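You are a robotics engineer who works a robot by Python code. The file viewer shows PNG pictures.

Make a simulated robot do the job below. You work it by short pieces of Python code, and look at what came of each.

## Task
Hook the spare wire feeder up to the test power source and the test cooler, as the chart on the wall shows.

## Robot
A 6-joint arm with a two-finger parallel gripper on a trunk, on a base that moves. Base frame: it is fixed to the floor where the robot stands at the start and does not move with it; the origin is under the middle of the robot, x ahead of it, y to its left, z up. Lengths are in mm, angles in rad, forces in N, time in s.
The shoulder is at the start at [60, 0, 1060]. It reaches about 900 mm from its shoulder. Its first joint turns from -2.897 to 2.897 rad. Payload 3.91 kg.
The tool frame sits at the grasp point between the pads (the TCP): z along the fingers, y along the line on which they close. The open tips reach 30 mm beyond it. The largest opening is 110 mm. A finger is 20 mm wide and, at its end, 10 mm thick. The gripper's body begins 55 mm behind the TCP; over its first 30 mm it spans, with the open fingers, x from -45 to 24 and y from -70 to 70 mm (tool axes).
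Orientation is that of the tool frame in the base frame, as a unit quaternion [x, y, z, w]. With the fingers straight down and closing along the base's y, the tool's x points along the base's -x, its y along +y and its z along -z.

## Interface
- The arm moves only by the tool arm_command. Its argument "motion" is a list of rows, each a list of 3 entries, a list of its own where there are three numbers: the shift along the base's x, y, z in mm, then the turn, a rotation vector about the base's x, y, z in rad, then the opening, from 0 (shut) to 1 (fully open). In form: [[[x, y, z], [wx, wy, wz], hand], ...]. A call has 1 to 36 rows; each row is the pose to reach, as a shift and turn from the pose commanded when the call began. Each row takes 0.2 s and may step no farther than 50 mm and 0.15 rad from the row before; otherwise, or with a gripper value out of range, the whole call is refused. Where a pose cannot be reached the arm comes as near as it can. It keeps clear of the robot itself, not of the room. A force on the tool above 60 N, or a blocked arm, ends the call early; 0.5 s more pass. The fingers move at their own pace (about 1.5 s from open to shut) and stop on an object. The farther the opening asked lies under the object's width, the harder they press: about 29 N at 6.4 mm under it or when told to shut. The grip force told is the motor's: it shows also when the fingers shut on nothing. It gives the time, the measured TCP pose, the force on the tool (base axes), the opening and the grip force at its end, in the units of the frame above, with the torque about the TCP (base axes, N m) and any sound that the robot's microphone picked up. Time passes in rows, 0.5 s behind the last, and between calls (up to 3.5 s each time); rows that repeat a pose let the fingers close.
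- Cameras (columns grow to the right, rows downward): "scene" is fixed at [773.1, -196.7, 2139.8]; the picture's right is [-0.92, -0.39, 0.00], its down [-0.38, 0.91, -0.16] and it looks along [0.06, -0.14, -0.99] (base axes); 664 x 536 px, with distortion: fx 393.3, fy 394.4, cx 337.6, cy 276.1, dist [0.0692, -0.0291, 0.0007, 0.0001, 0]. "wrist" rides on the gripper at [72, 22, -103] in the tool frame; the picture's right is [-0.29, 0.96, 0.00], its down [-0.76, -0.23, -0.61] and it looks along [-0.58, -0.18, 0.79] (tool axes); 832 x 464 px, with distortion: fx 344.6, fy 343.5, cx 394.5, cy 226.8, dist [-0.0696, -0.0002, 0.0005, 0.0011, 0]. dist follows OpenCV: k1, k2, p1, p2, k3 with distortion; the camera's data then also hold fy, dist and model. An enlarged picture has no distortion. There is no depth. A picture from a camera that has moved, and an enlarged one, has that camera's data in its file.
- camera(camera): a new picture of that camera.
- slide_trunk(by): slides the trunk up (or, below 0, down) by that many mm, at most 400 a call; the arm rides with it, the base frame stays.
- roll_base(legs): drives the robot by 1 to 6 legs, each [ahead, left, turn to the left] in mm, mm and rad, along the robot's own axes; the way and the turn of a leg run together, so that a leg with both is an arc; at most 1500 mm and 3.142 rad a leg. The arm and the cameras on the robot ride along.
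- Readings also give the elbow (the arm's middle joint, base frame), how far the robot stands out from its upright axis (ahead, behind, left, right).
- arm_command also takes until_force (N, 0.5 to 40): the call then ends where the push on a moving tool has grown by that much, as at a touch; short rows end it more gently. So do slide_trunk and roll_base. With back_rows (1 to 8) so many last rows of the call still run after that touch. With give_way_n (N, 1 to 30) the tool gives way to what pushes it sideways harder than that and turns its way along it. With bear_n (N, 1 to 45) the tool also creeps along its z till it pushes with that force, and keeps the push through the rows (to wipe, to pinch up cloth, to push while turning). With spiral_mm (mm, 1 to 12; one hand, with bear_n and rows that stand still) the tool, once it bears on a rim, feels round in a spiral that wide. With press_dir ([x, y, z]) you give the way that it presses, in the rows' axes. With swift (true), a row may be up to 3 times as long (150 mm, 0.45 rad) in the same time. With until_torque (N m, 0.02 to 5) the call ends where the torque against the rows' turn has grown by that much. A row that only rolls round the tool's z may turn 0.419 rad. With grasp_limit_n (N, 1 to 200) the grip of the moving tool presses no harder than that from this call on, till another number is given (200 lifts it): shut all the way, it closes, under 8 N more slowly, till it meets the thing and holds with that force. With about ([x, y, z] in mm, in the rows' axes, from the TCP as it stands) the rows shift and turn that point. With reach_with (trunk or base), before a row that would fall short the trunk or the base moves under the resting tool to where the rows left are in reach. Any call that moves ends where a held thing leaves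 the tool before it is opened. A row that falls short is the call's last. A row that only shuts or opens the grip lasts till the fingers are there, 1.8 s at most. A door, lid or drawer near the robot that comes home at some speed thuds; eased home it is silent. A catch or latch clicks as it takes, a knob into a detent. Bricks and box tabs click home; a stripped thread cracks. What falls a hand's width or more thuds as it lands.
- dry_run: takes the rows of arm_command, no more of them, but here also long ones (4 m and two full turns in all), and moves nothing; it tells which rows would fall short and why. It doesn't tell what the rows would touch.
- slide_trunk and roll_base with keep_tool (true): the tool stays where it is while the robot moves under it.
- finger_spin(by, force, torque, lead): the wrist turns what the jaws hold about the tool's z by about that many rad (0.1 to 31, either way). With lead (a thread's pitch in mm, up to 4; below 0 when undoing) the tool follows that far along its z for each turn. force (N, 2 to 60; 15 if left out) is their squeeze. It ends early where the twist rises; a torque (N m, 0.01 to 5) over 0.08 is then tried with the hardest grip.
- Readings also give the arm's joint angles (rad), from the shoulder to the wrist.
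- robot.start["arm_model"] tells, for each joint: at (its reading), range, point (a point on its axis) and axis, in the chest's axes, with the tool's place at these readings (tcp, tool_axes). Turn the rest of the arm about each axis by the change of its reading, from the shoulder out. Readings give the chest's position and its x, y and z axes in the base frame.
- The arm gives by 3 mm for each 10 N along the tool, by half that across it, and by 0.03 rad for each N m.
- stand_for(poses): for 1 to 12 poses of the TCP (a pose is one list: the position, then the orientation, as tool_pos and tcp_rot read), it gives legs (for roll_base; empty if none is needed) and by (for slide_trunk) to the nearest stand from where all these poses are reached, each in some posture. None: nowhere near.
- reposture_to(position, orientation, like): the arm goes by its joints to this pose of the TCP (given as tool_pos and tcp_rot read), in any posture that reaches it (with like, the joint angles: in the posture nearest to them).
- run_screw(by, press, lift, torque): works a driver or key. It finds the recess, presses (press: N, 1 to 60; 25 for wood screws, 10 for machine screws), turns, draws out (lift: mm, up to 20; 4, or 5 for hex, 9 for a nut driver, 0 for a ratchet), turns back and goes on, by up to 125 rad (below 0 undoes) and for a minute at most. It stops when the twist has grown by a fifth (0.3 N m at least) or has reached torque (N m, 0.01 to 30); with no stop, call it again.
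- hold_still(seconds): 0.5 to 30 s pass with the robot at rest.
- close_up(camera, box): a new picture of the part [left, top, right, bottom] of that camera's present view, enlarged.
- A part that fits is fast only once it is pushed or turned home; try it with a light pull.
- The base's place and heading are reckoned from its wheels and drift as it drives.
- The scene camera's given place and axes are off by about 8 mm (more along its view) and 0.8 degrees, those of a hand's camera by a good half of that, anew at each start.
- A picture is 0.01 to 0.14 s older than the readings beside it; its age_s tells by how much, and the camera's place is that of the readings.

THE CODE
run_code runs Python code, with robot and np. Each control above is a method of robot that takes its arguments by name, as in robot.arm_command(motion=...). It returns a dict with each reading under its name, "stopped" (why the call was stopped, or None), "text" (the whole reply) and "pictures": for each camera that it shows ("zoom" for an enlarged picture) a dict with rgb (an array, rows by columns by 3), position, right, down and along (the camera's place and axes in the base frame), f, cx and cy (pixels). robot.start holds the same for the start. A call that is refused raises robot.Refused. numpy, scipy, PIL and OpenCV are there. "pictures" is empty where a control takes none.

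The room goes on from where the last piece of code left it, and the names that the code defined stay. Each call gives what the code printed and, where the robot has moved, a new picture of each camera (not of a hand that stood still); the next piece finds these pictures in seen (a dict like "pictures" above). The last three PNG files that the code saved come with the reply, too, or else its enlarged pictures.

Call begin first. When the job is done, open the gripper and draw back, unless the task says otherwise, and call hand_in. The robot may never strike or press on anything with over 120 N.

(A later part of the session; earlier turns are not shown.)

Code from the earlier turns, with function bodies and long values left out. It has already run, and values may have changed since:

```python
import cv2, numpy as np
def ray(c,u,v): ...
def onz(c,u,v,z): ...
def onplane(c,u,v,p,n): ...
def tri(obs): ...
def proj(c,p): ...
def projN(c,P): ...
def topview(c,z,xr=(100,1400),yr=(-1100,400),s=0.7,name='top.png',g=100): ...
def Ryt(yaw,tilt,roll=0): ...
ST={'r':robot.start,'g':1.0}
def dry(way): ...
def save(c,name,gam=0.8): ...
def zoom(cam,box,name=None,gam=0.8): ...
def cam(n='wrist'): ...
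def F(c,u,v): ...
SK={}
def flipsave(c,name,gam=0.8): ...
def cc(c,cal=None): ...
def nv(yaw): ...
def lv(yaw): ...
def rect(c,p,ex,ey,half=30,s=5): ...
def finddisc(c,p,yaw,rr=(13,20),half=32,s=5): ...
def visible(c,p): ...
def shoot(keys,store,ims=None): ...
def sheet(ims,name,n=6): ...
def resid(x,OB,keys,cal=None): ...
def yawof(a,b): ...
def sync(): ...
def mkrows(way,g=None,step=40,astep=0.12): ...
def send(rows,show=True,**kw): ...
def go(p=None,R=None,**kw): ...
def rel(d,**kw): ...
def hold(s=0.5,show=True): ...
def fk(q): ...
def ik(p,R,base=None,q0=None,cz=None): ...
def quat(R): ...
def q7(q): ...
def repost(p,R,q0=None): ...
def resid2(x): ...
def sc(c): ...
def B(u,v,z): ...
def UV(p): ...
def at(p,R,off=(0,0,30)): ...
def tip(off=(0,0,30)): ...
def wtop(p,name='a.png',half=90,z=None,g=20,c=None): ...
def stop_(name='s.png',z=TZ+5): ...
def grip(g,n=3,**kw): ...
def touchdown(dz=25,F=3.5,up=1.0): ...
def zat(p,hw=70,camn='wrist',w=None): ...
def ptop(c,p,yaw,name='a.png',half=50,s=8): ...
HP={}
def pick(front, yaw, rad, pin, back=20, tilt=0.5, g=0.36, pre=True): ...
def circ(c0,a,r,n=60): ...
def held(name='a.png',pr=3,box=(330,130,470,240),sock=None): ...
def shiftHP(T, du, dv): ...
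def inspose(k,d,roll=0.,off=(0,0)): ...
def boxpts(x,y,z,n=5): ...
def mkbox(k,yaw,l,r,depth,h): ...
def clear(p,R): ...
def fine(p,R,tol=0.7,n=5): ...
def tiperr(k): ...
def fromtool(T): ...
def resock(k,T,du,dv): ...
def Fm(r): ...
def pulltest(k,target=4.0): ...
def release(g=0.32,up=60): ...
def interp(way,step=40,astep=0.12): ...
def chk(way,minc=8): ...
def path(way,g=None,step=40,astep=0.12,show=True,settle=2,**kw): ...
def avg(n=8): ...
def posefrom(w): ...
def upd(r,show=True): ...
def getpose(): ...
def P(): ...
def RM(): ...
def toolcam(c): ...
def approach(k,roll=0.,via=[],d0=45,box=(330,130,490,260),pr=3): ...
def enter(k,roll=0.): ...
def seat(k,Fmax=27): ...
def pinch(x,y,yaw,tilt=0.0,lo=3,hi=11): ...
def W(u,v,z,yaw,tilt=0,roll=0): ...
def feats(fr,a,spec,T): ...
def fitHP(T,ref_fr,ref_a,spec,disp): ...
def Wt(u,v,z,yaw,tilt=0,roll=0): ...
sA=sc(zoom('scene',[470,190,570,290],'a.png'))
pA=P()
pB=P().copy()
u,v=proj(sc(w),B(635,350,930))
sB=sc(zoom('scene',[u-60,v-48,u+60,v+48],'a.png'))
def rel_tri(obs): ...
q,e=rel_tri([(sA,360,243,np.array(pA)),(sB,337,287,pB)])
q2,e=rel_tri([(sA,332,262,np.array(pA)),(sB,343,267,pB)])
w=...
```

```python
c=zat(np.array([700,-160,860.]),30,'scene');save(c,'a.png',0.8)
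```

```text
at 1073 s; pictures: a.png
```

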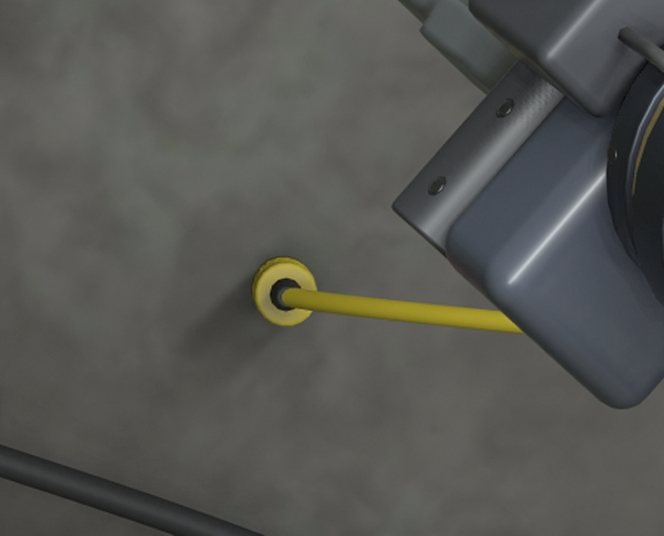

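```python
path(chk([Wt(660,0,1190,-0.3,0.52)]),step=8,settle=4)
c=zat(np.array([680,-170,860.]),50,'scene');save(c,'a.png',0.8)
stop_()
```

```text
chk ok [-0.002 -0.015  1.908  0.065  0.731 -0.125] (214, 'body', 'f')
t 1075.9 pos [610.8, -247.2, 1189.1] F [0.7, -0.2, -0.1] T [-0.02, -0.01, 0.03] gap 16.9 29.0 STOP:
at 1076 s; pictures: scene, wrist, a.png, s.png
```

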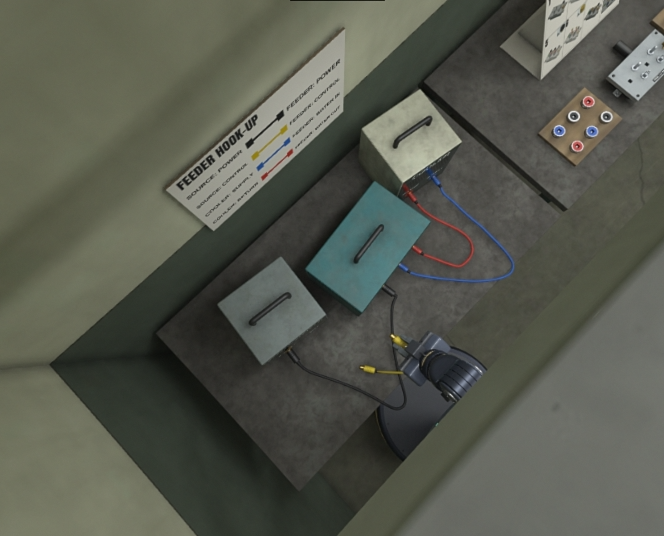

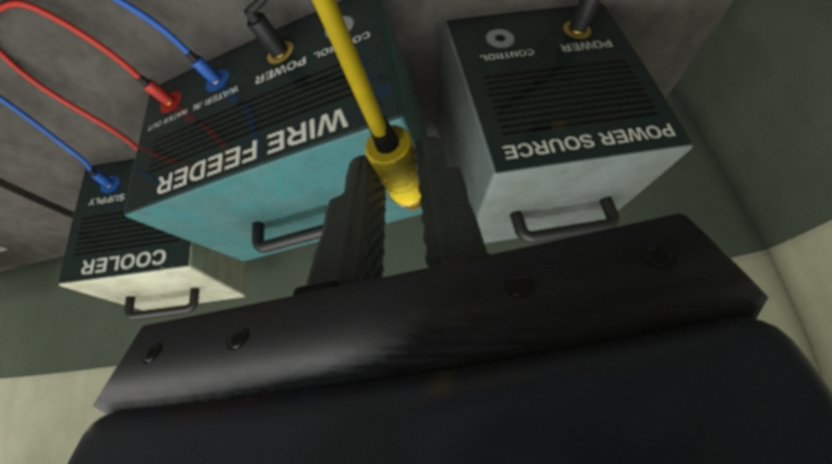

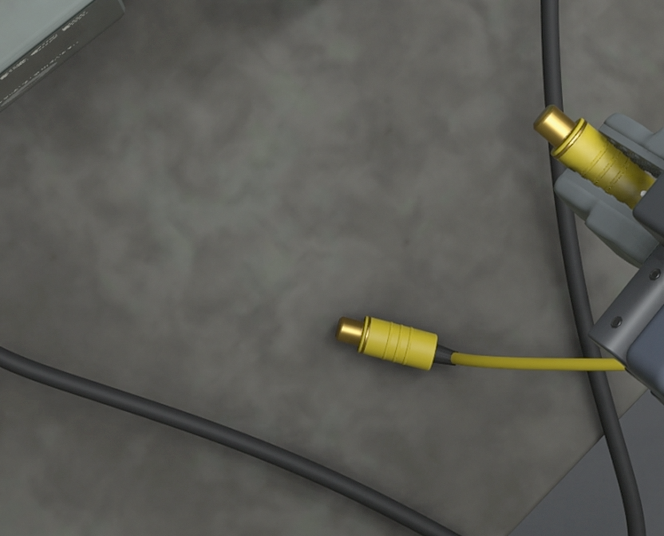

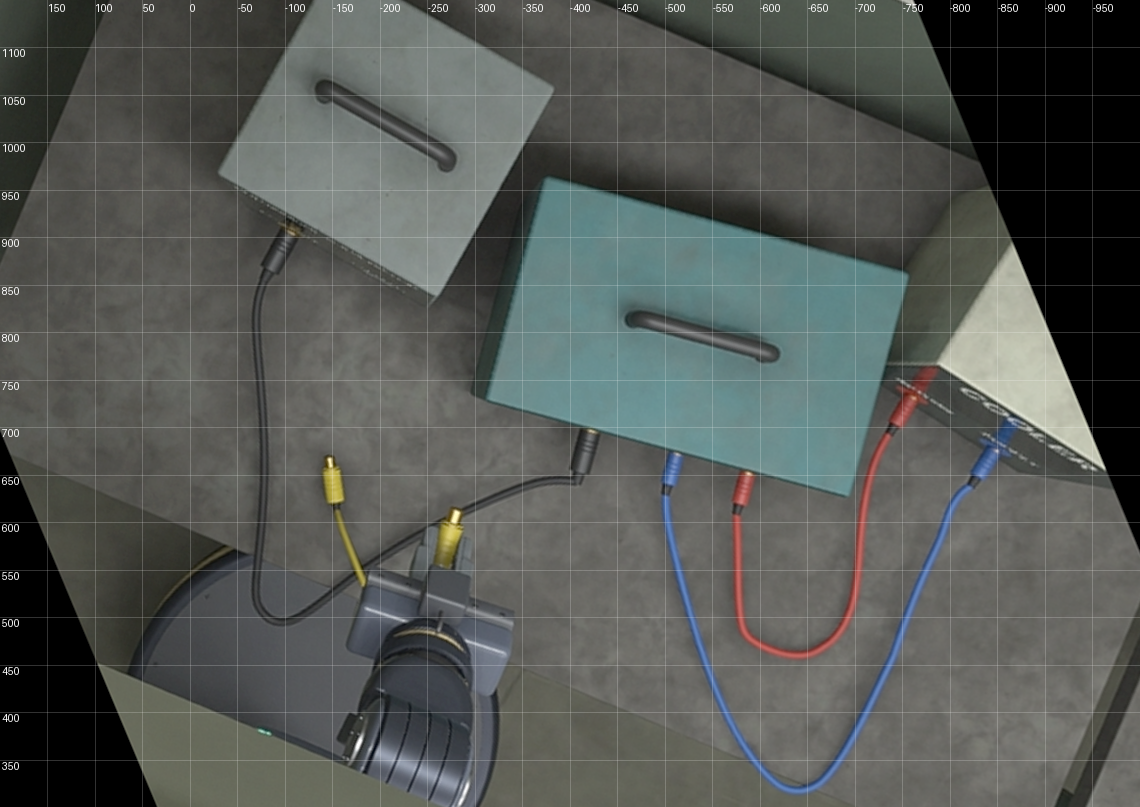

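```python
path(chk([Wt(715,0,1170,-0.28,0.51),Wt(715,-10,1090,-0.27,0.5)]),step=8,settle=4)
r=robot.slide_trunk(by=-170,keep_tool=True);print(r['stopped'],r['tool_pos']);sync()
print(ST['r']['joint angles'],ST['r']['chest position'])
stop_()
```

```text
chk ok [ 0.036  0.308  1.905  0.175  0.439 -0.296] (126, 'bump', 'f')
t 1080.6 pos [659.5, -279.9, 1089.4] F [0.2, -0.2, -0.7] T [-0.03, 0.0, -0.02] gap 16.9 28.6 STOP:  
None [658.3, -281.1, 1090.1]
[0.051, 0.304, 0.0, 1.913, 0.201, 0.433, -0.326] [207.6, -92.4, 1139.1]
at 1084 s; pictures: scene, wrist, s.png
```

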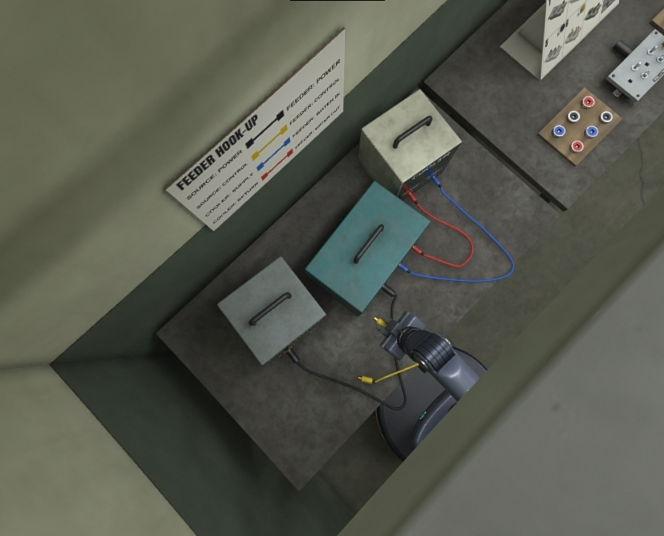

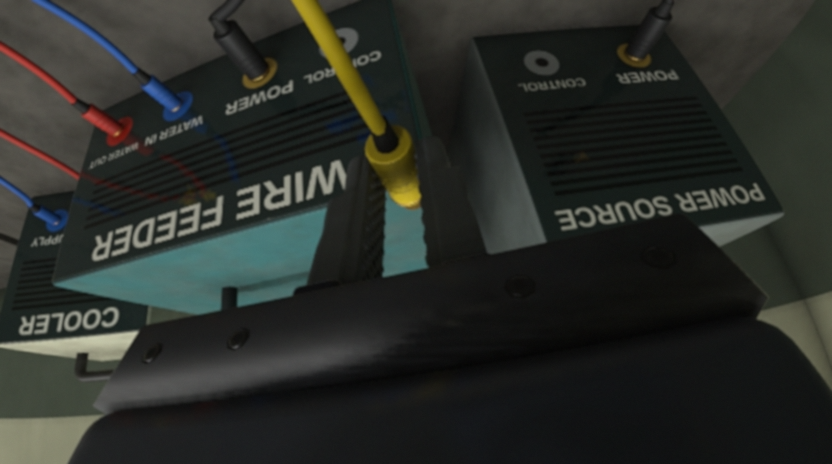

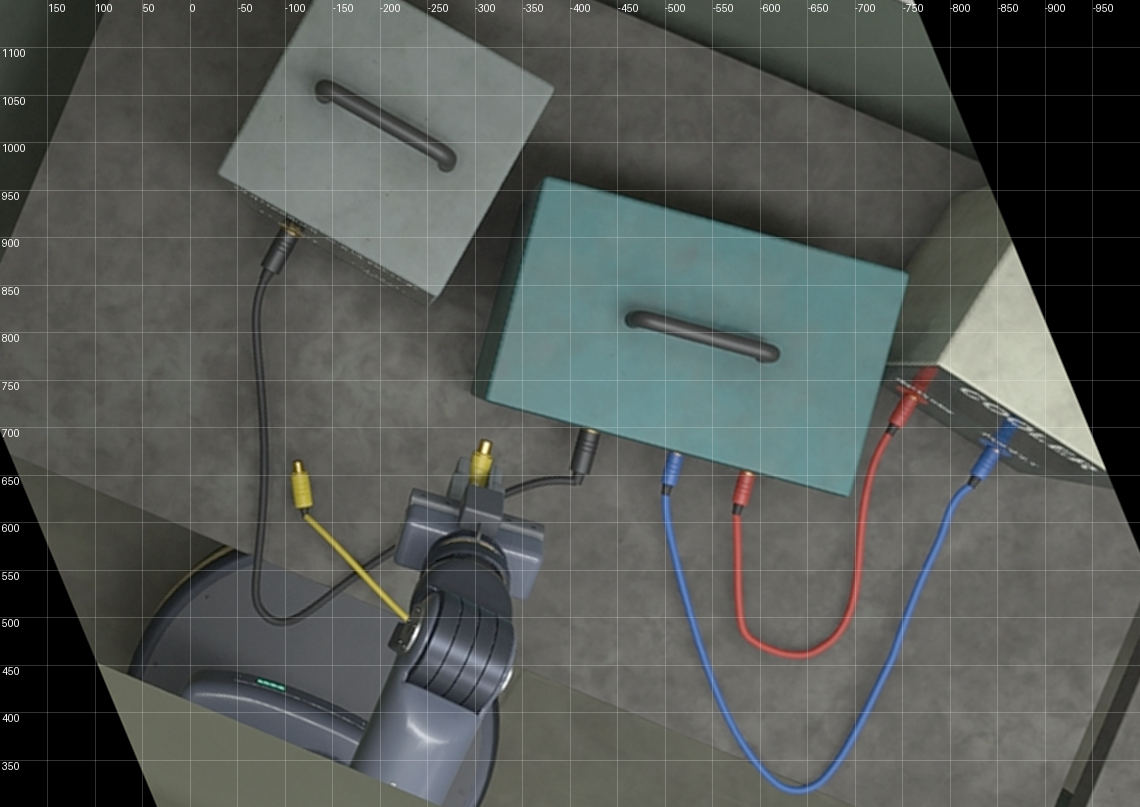

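```python
print(r['chest position'],r['joint angles'])
hold(0.5);sync()
print(ST['r']['chest position'],ST['cp'])
p,R=inspose('fC',40)
path(chk([(p+[0,0,110],R),(p+[0,0,50],R)]),step=8,settle=4)
stop_()
```

```text
[208.3, -93.4, 969.8] [0.051, 0.079, 0.0, 1.595, 0.101, 0.969, -0.202]
t 1084.2 pos [658.0, -281.3, 1090.3] F [-0.8, -0.2, -1.4] T [-0.01, -0.02, 0.01] gap 16.9 28.9 STOP:  
[208.4, -93.4, 969.9] [ 659.137 -280.7   1088.977]
chk ok [ 0.173  0.232  1.836  0.258  0.606 -0.484] (69, 'bump', 'f')
t 1088.6 pos [637.6, -318.8, 964.4] F [-0.5, 0.0, -0.7] T [-0.05, -0.01, 0.0] gap 16.9 29.6 STOP:
at 1089 s; pictures: scene, wrist, s.png
```

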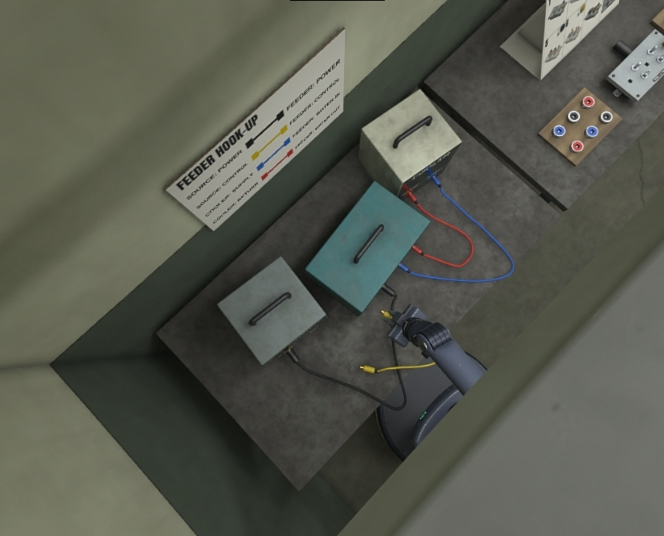

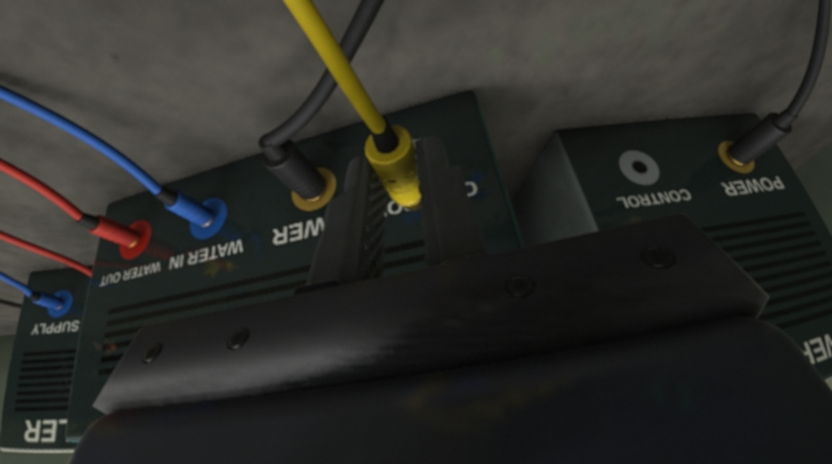

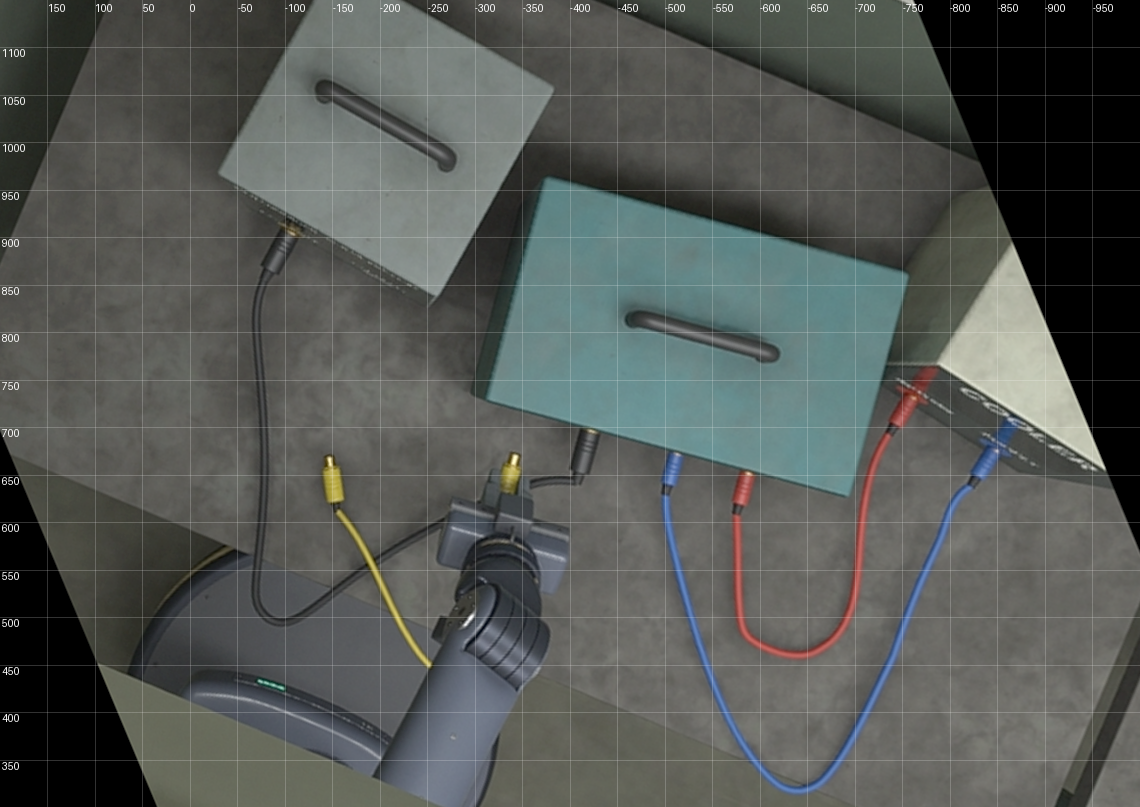

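```python
p,R=inspose('fC',30)
path(chk([(p+[0,0,20],R),(p,R)]),step=8,settle=4)
T=held(sock='fC',pr=6,box=(330,130,490,260));print(tiperr('fC'))
```

```text
chk ok [ 0.164  0.349  1.874  0.327  0.455 -0.559] (59, 'bump', 'f')
t 1090.9 pos [648.1, -321.1, 915.6] F [1.0, -0.4, -1.1] T [0.01, -0.01, -0.02] gap 16.9 29.2 STOP:  
(array([-30.848,  -1.393,   0.087]), array([-0.006, -0.006]))
at 1091 s; pictures: scene, wrist, a.png
```

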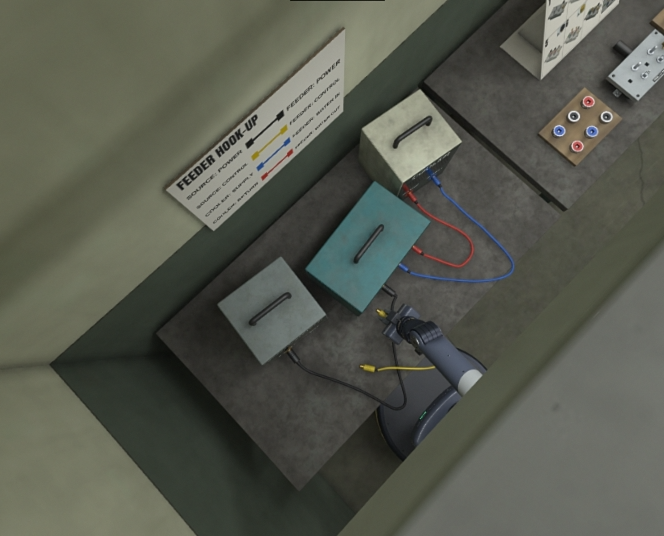

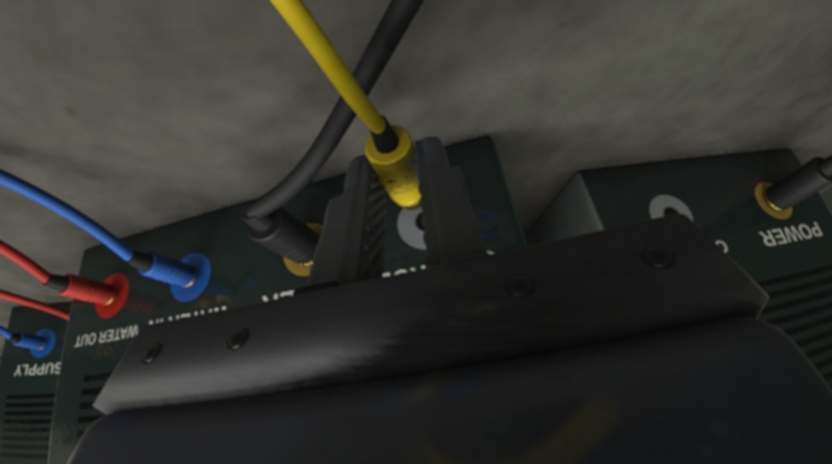

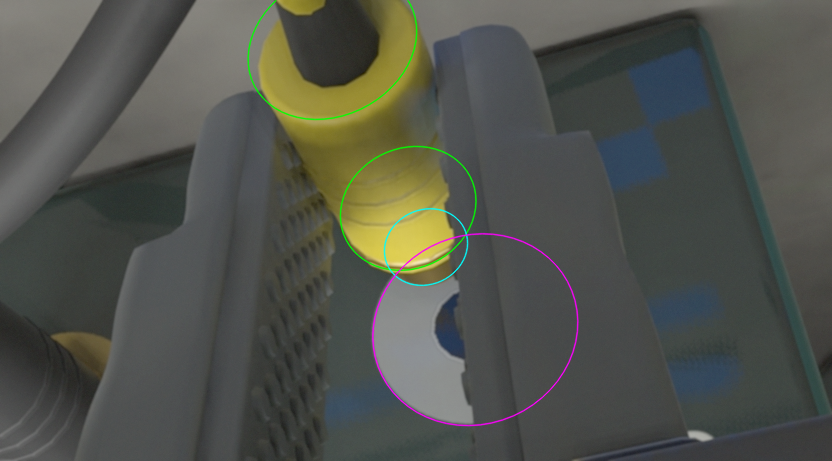

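```python
path(chk([inspose('fC',8)]),step=6,settle=3,show=False)
d=enter('fC');print('depth',d)
T=held(sock='fC',pr=6,box=(330,130,490,260))
```

```text
chk ok [ 0.147  0.397  1.807  0.299  0.469 -0.515] (37, 'bump', 'f')
fine 4 [-0.323 -0.215  0.277]
(array([-3.655,  0.034, -0.118]), array([-0.003,  0.004]))
t 1098.2 pos [683.6, -329.6, 913.8] F [1.1, -2.9, 0.4] T [-0.07, -0.11, -0.09] gap 16.9 29.3 STOP: stopped in row 9: the force on the tool changed by as much a 
STOPPED stopped in row 9: the force on the tool changed by as much as was asked; the commanded pose now lies on the row's line, as far along as the tool got [683.6, -329.6, 913.8] [1.1, -2.9, 0.4]
(array([ 4.082,  0.213, -1.273]), array([-0.014,  0.001]))
t 1115.2 pos [686.6, -331.5, 911.2] F [-8.0, 2.6, -0.2] T [0.04, 0.18, 0.03] gap 16.9 29.3 STOP:  
None [2.3, -2.0, -2.2]
(array([ 6.893,  0.532, -5.186]), array([ 0.   , -0.026]))
depth 6.892863354924571
at 1115 s; pictures: scene, wrist, a.png
```

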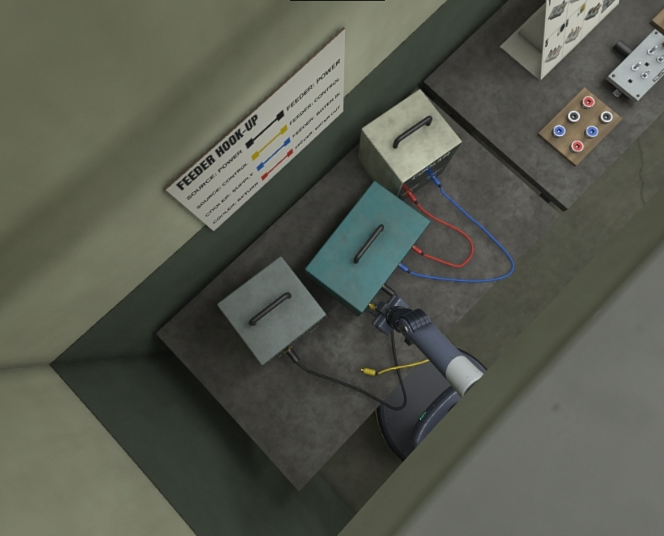

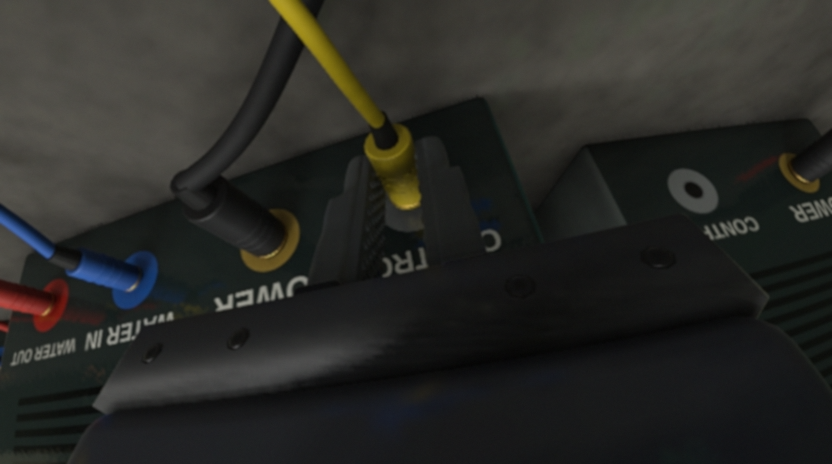

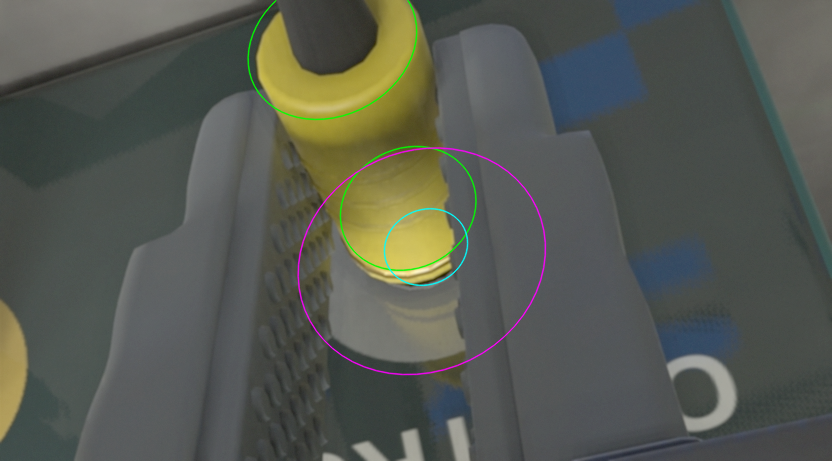

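```python
hold(1);print(Fm(ST['r']),tiperr('fC'),ST['cp']-P())
c=zat(SK['fC'],16,'scene');save(c,'b.png',0.7)
print(proj(c,SK['fC']))
```

```text
t 1116.2 pos [686.6, -331.5, 911.2] F [-7.0, 2.2, -0.4] T [0.05, 0.2, 0.08] gap 16.9 29.2 STOP:  
[-7.65  2.2  -0.19] (array([ 6.841,  0.518, -5.211]), array([-0.001, -0.026])) [ 0.044 -0.028  0.019]
[340.939 275.138]
at 1116 s; pictures: scene, wrist, b.png
```

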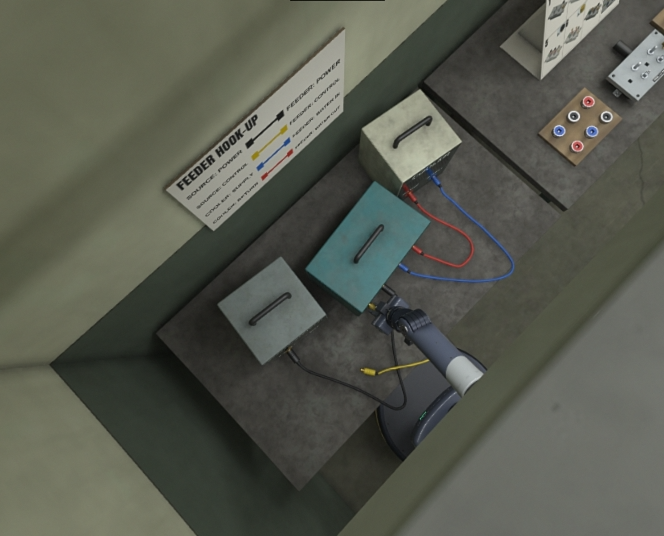

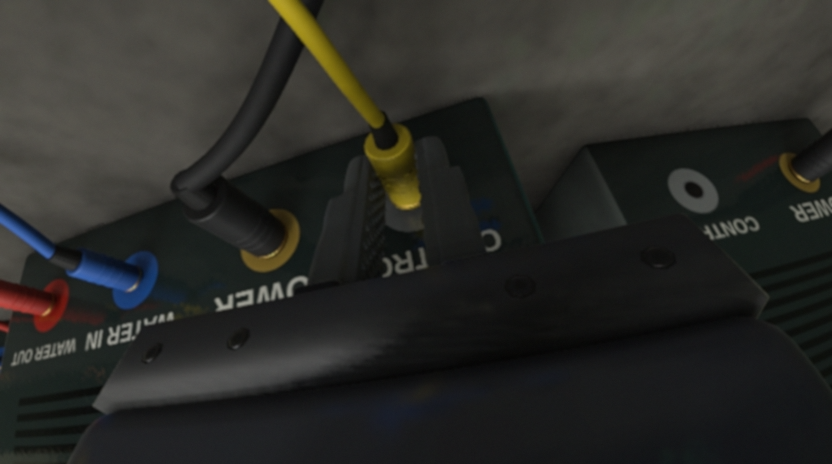

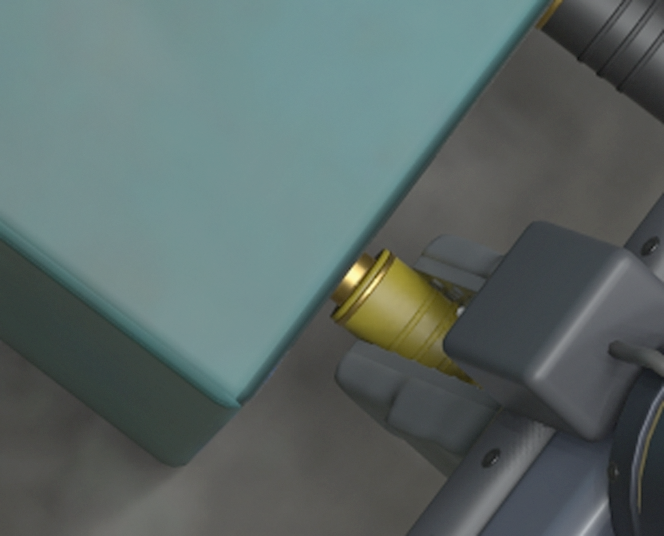

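```python
r=rel((0,0,2),step=1,settle=3,show=False);print(Fm(r),tiperr('fC'))
s=seat('fC',30);print('snap',s)
T=held(sock='fC',pr=6,box=(330,130,490,260))
c=zat(SK['fC'],16,'scene');save(c,'b.png',0.7)
```

```text
[-8.89  0.94 -4.54] (array([ 8.347,  0.642, -5.009]), array([-0.003, -0.032]))
[ 7.352  0.369 -4.225] Fn -12.2 [-12.18   1.53  -3.69] [0.09, 0.43, -0.1] 16.9 None
[ 7.81   0.108 -4.117] Fn -15.4 [-15.36   2.09  -3.65] [0.08, 0.46, -0.05] 16.9 None
[10.109 -1.289 -4.112] Fn -13.7 [-13.9    0.92  -3.74] [0.06, 0.46, -0.08] 16.9 None
  >> heard: snap
[12.054  0.173 -5.04 ] Fn -16.7 [-16.48   3.16  -1.51] [0.13, 0.47, -0.02] 16.9 snap
snap True
at 1121 s; pictures: scene, wrist, a.png, b.png
```

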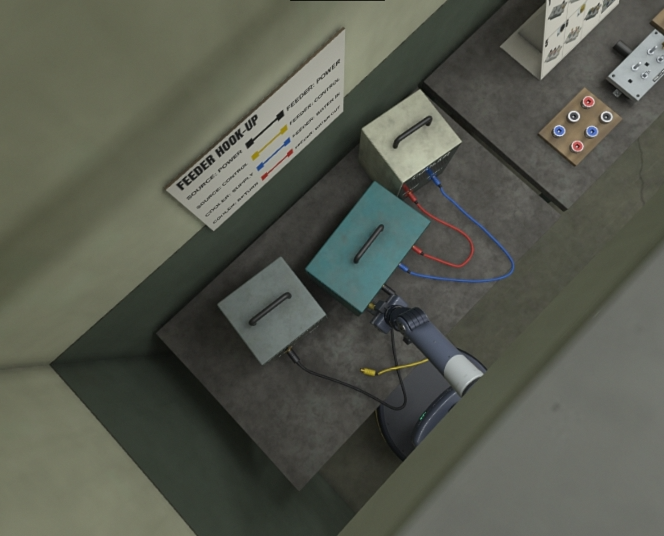

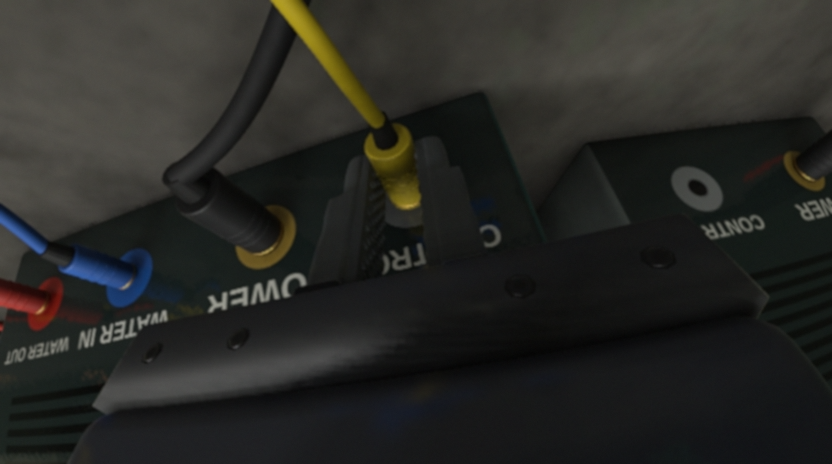

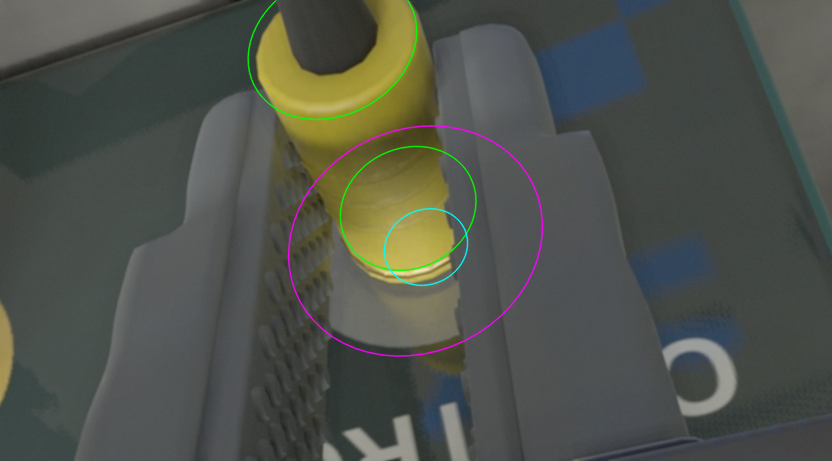

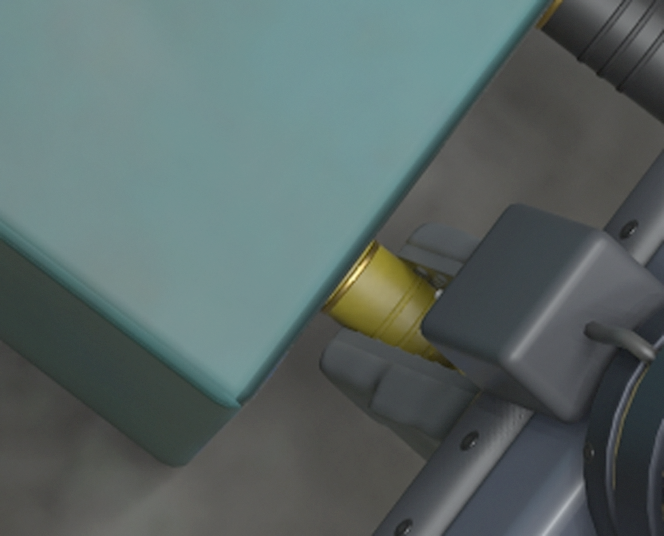

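```python
pulltest('fC')
c=zat(SK['fC'],16,'scene');save(c,'b.png',0.7)
print(Fm(ST['r']),ST['r']['torque'])
```

```text
pull -10.1 [-9.87  2.09 -1.38] [11.191  0.87  -4.798] None
pull -4.1 [-4.08  0.8  -2.75] [11.569  0.207 -4.256] None
pull -2.0 [-1.96  0.23 -6.9 ] [11.588  0.204 -4.153] None
pull 2.3 [ 2.37 -0.17 -7.55] [11.156  0.175 -4.353] None
pull 4.3 [ 4.04 -1.61 -7.42] [11.944  0.356 -4.847] None
relaxed [ 1.54 -2.66 -7.61] [10.742  0.494 -3.526]
[ 1.54 -2.66 -7.61] [0.02, 0.27, 0.0]
at 1127 s; pictures: scene, wrist, b.png
```

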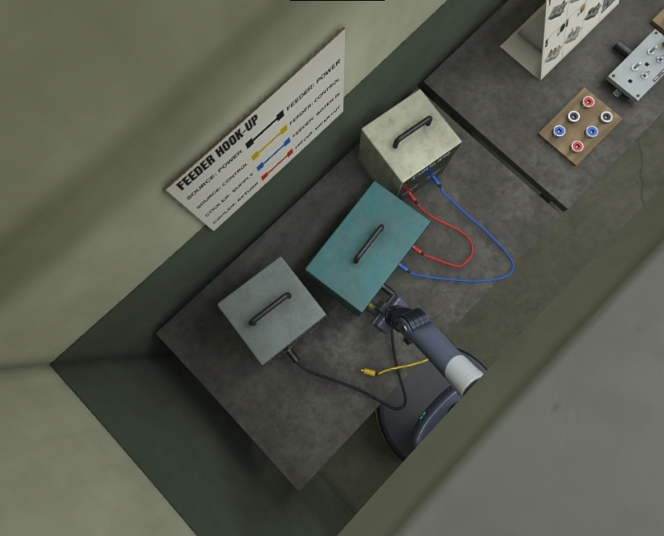

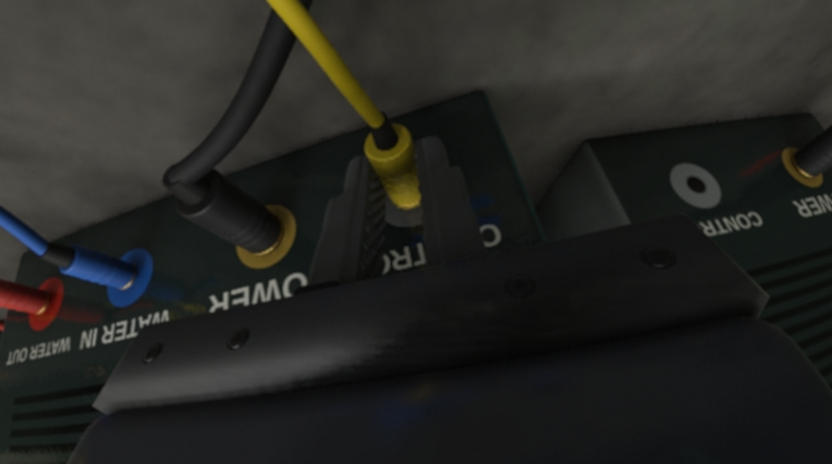

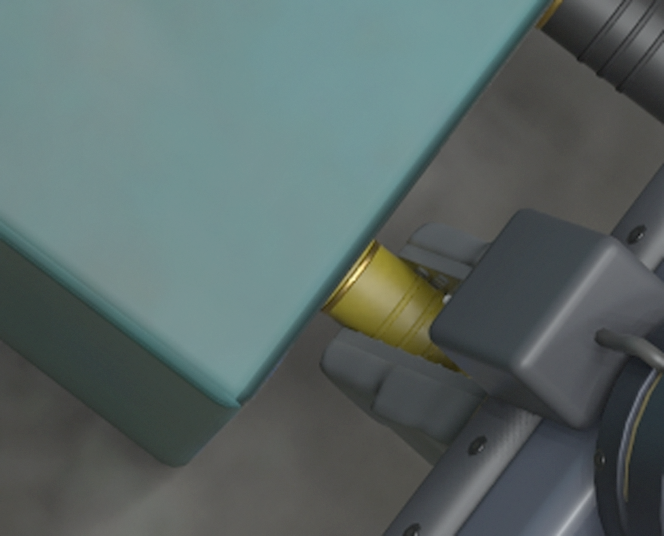

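```python
r=rel((0,0.5,-2.5),step=1,settle=3,show=False);print(Fm(r))
release(0.36,70)
pc=np.array([645,-150,849.]);R=Ryt(0.0,0.1)
path(chk([(P()+[-10,0,60],RM()),(at(pc+[10,0,130],R),R)]),step=20,settle=4)
stop_()
```

```text
[ 1.51 -3.05 -1.53]
t 1129.5 pos [689.1, -331.7, 912.1] F [-0.4, -0.6, -0.4] T [-0.01, -0.01, 0.0] gap 39.4 0.0 STOP:  
t 1131.0 pos [655.6, -328.3, 972.1] F [0.1, 0.3, -0.2] T [0.01, 0.02, 0.01] gap 39.4 0.0 STOP:  
chk ok [-0.296  0.237  1.602  0.01   1.203 -0.098] (57, 'bump', 'f')
t 1134.5 pos [655.0, -150.6, 1009.4] F [0.1, -0.2, 0.2] T [0.01, 0.01, 0.01] gap 39.4 0.0 STOP:
at 1135 s; pictures: scene, wrist, s.png
```

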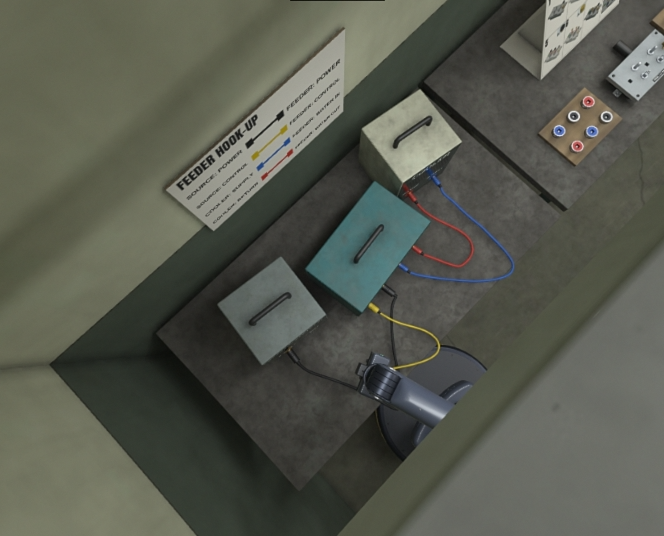

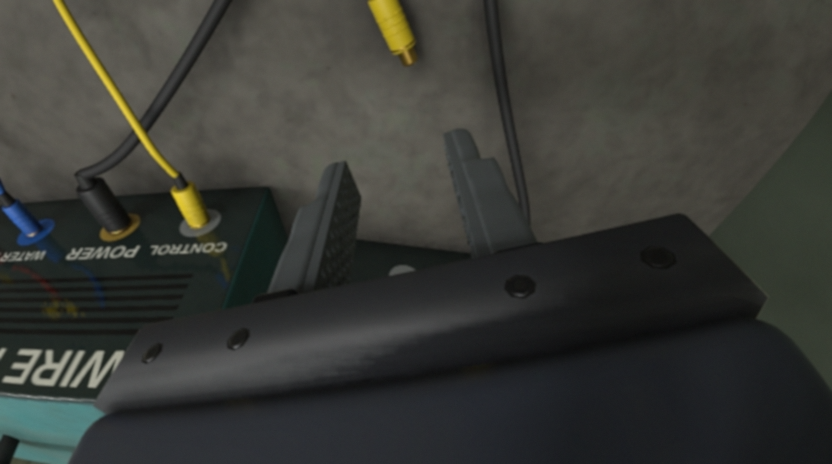

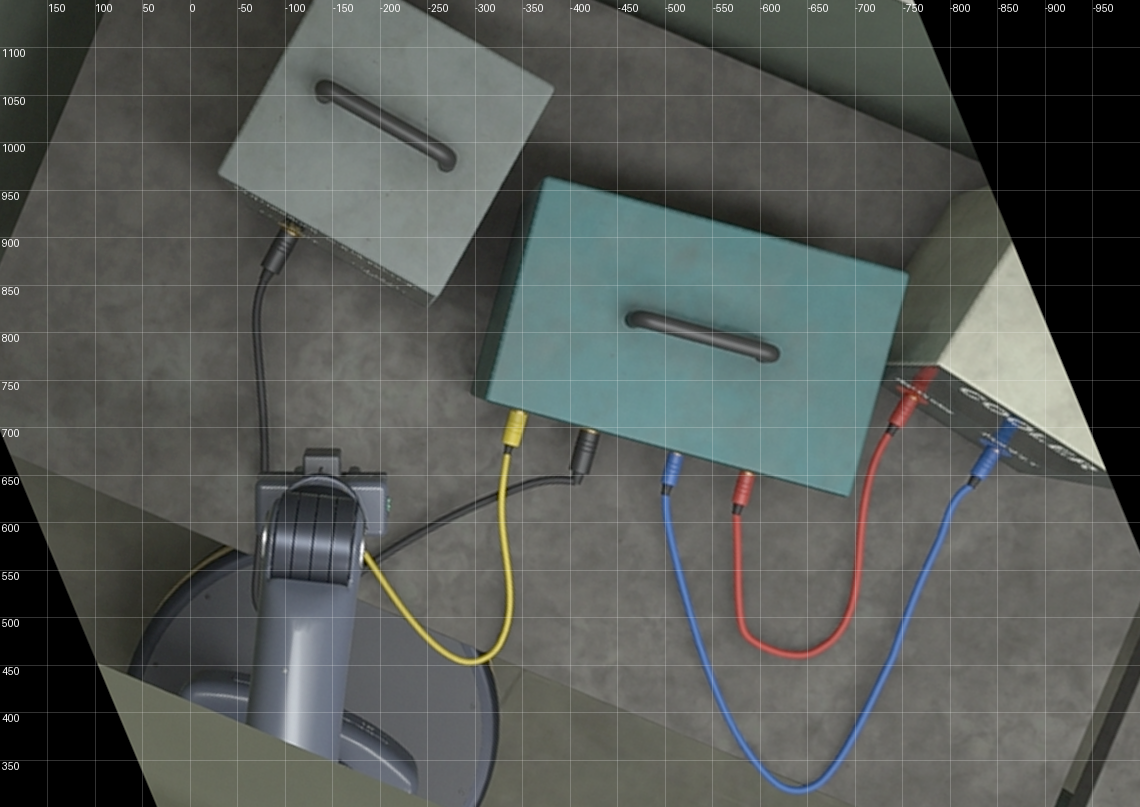

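```python
c=cc(cam());p1=onz(c,402,44,849.2);p2=onz(c,384,2,849.2);print(p1,p2,np.arctan2(*(p1-p2)[[1,0]]))
pc=p1-18*(p1-p2)/np.linalg.norm(p1-p2);yaw=0.1
R=Ryt(yaw,0.1)
path(chk([(at(pc+10*nv(yaw)+[0,0,60],R),R)]),step=20,settle=4)
c=zat(pc,100);ptop(c,pc,yaw);print(pc)
save(c,'b.png',0.7)
```

```text
[ 649.383 -138.262  849.2  ] [ 620.896 -142.275  849.2  ] 0.13996248851229087
chk ok [-0.314  0.291  1.768  0.021  0.983 -0.187] (108, 'body', 'f')
t 1136.2 pos [642.4, -140.6, 941.3] F [0.4, 0.3, 0.4] T [0.0, 0.0, 0.0] gap 39.4 0.1 STOP:  
[ 631.559 -140.773  849.2  ]
at 1136 s; pictures: scene, wrist, a.png, b.png
```

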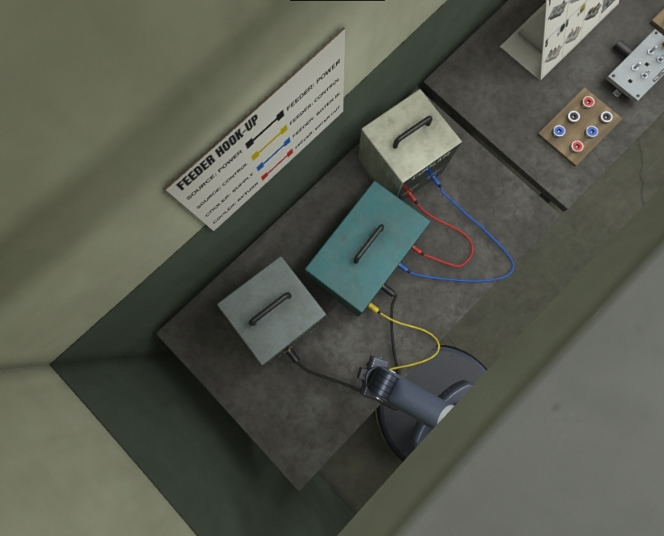

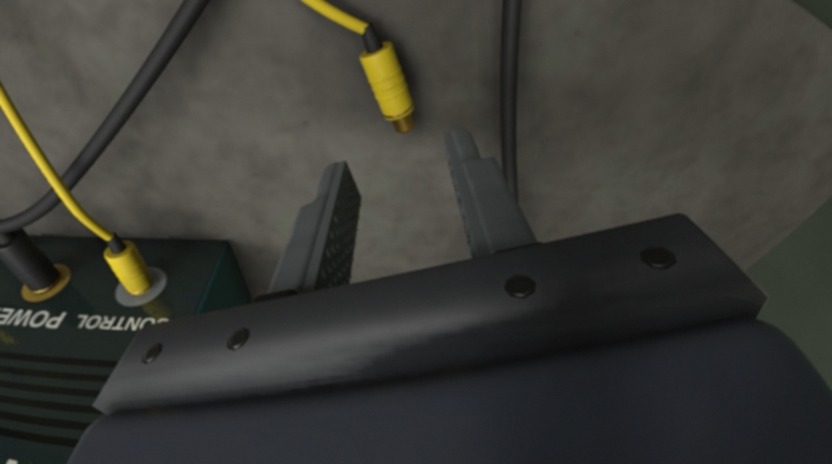

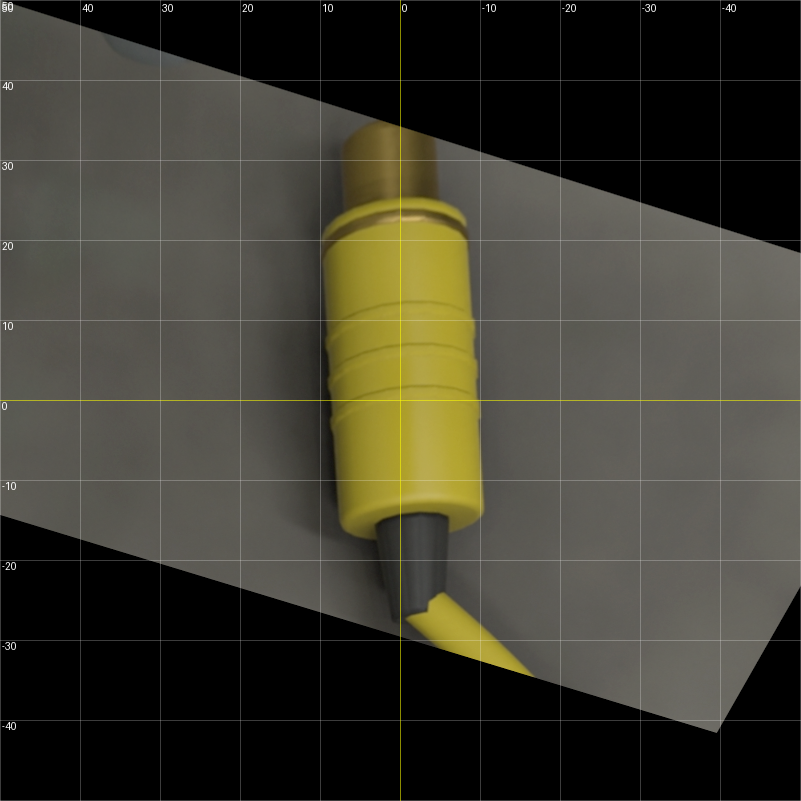

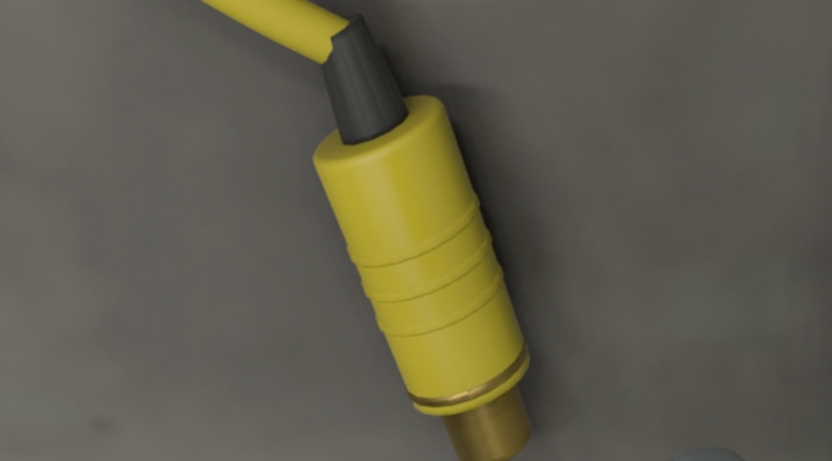

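```python
front=pc+21.5*nv(0.1)+0.8*lv(0.1)
pick(front,0.16,9.2,12,back=19,g=0.36);HP['L']=36
rel((0,0,45),step=10)
T=held(pr=6,box=(330,110,490,240));print(HP)
```

```text
chk ok [-0.228  0.252  2.139  0.517  0.312 -0.781] (66, 'cam', 't')
t 1138.1 pos [626.9, -145.2, 886.4] F [1.1, -0.1, -0.2] T [0.0, -0.01, 0.0] gap 39.4 0.1 STOP:  
t 1138.8 pos [623.2, -142.0, 887.6] F [0.3, 1.0, -0.1] T [0.0, -0.05, -0.03] gap 39.4 0.1 STOP:  
t 1141.2 pos [624.8, -141.8, 871.0] F [0.6, 1.2, 1.5] T [0.02, -0.01, 0.01] gap 39.1 0.0 STOP: stopped in row 9: the force on the tool changed by as much a 
STOPPED stopped in row 9: the force on the tool changed by as much as was asked; the commanded pose now lies on the row's line, as far along as the tool got [624.8, -141.8, 871.0] [0.6, 1.2, 1.5]
low corner z 838.7123065191673
t 1141.8 pos [622.3, -142.9, 871.6] F [0.3, -1.2, -0.3] T [-0.02, -0.01, 0.05] gap 39.5 0.0 STOP:  
t 1143.8 pos [622.2, -142.5, 871.9] F [0.4, 0.2, -0.5] T [-0.01, 0.03, -0.01] gap 16.3 28.9 STOP:  
front in tool [-12.961  -1.709  35.43 ] axis [-0.873  0.     0.488]
t 1145.5 pos [623.6, -140.9, 917.6] F [0.1, 0.7, -0.6] T [0.01, -0.01, -0.02] gap 16.3 29.1 STOP:  
{'a': array([-0.873,  0.   ,  0.488]), 'front': array([-12.961,   0.   ,  35.43 ]), 'tip': array([-23.436,   0.   ,  41.285]), 'rad': 9.2, 'pin': 12, 'L': 36}
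at 1145 s; pictures: scene, wrist, a.png
```

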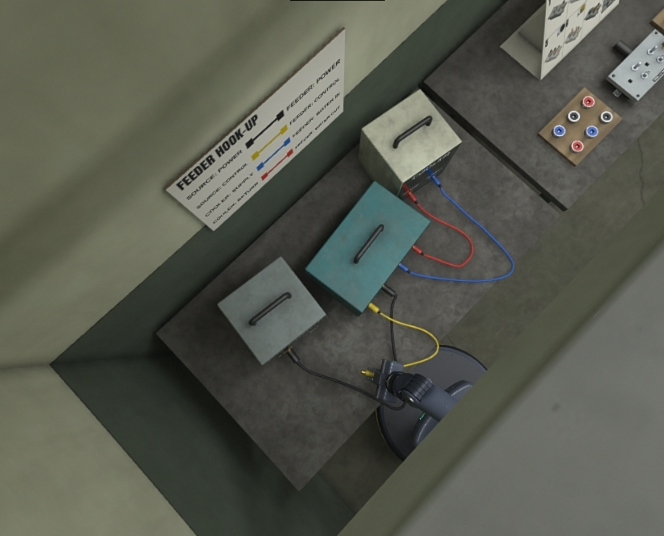

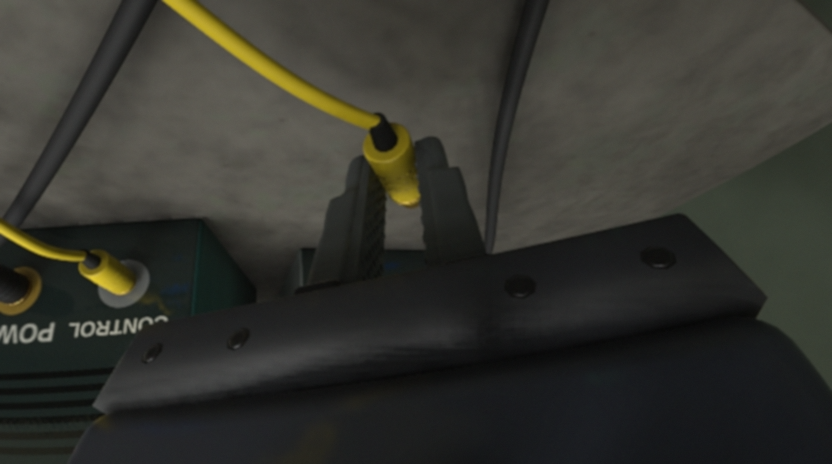

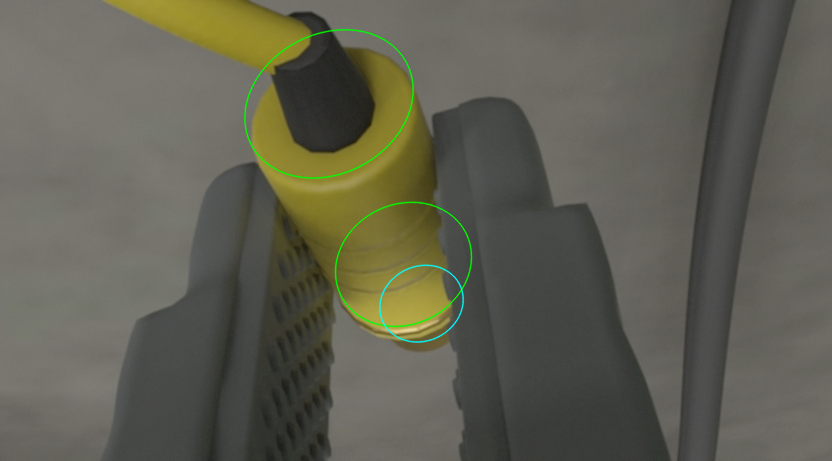

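```python
shiftHP(T,3,11);HP['tip'][1]=0;HP['front'][1]=0
p,R=inspose('sC',75)
path(chk([(P()+[30,0,30],Ryt(0.05,0.5)),(p+[0,0,30],R),inspose('sC',50),inspose('sC',32)]),step=12,settle=4)
T=held(sock='sC',pr=6,box=(330,130,490,260));print(tiperr('sC'))
```

```text
shift [-0.887  0.138 -1.587]
chk ok [-0.4    0.561  1.56  -0.432  0.612  0.82 ] (60, 'bump', 's')
t 1150.1 pos [784.9, -159.3, 914.4] F [-0.3, -0.2, -0.9] T [0.0, 0.03, 0.02] gap 16.3 28.5 STOP:  
(array([-34.219,  -1.105,   0.028]), array([0.001, 0.003]))
at 1150 s; pictures: scene, wrist, a.png
```

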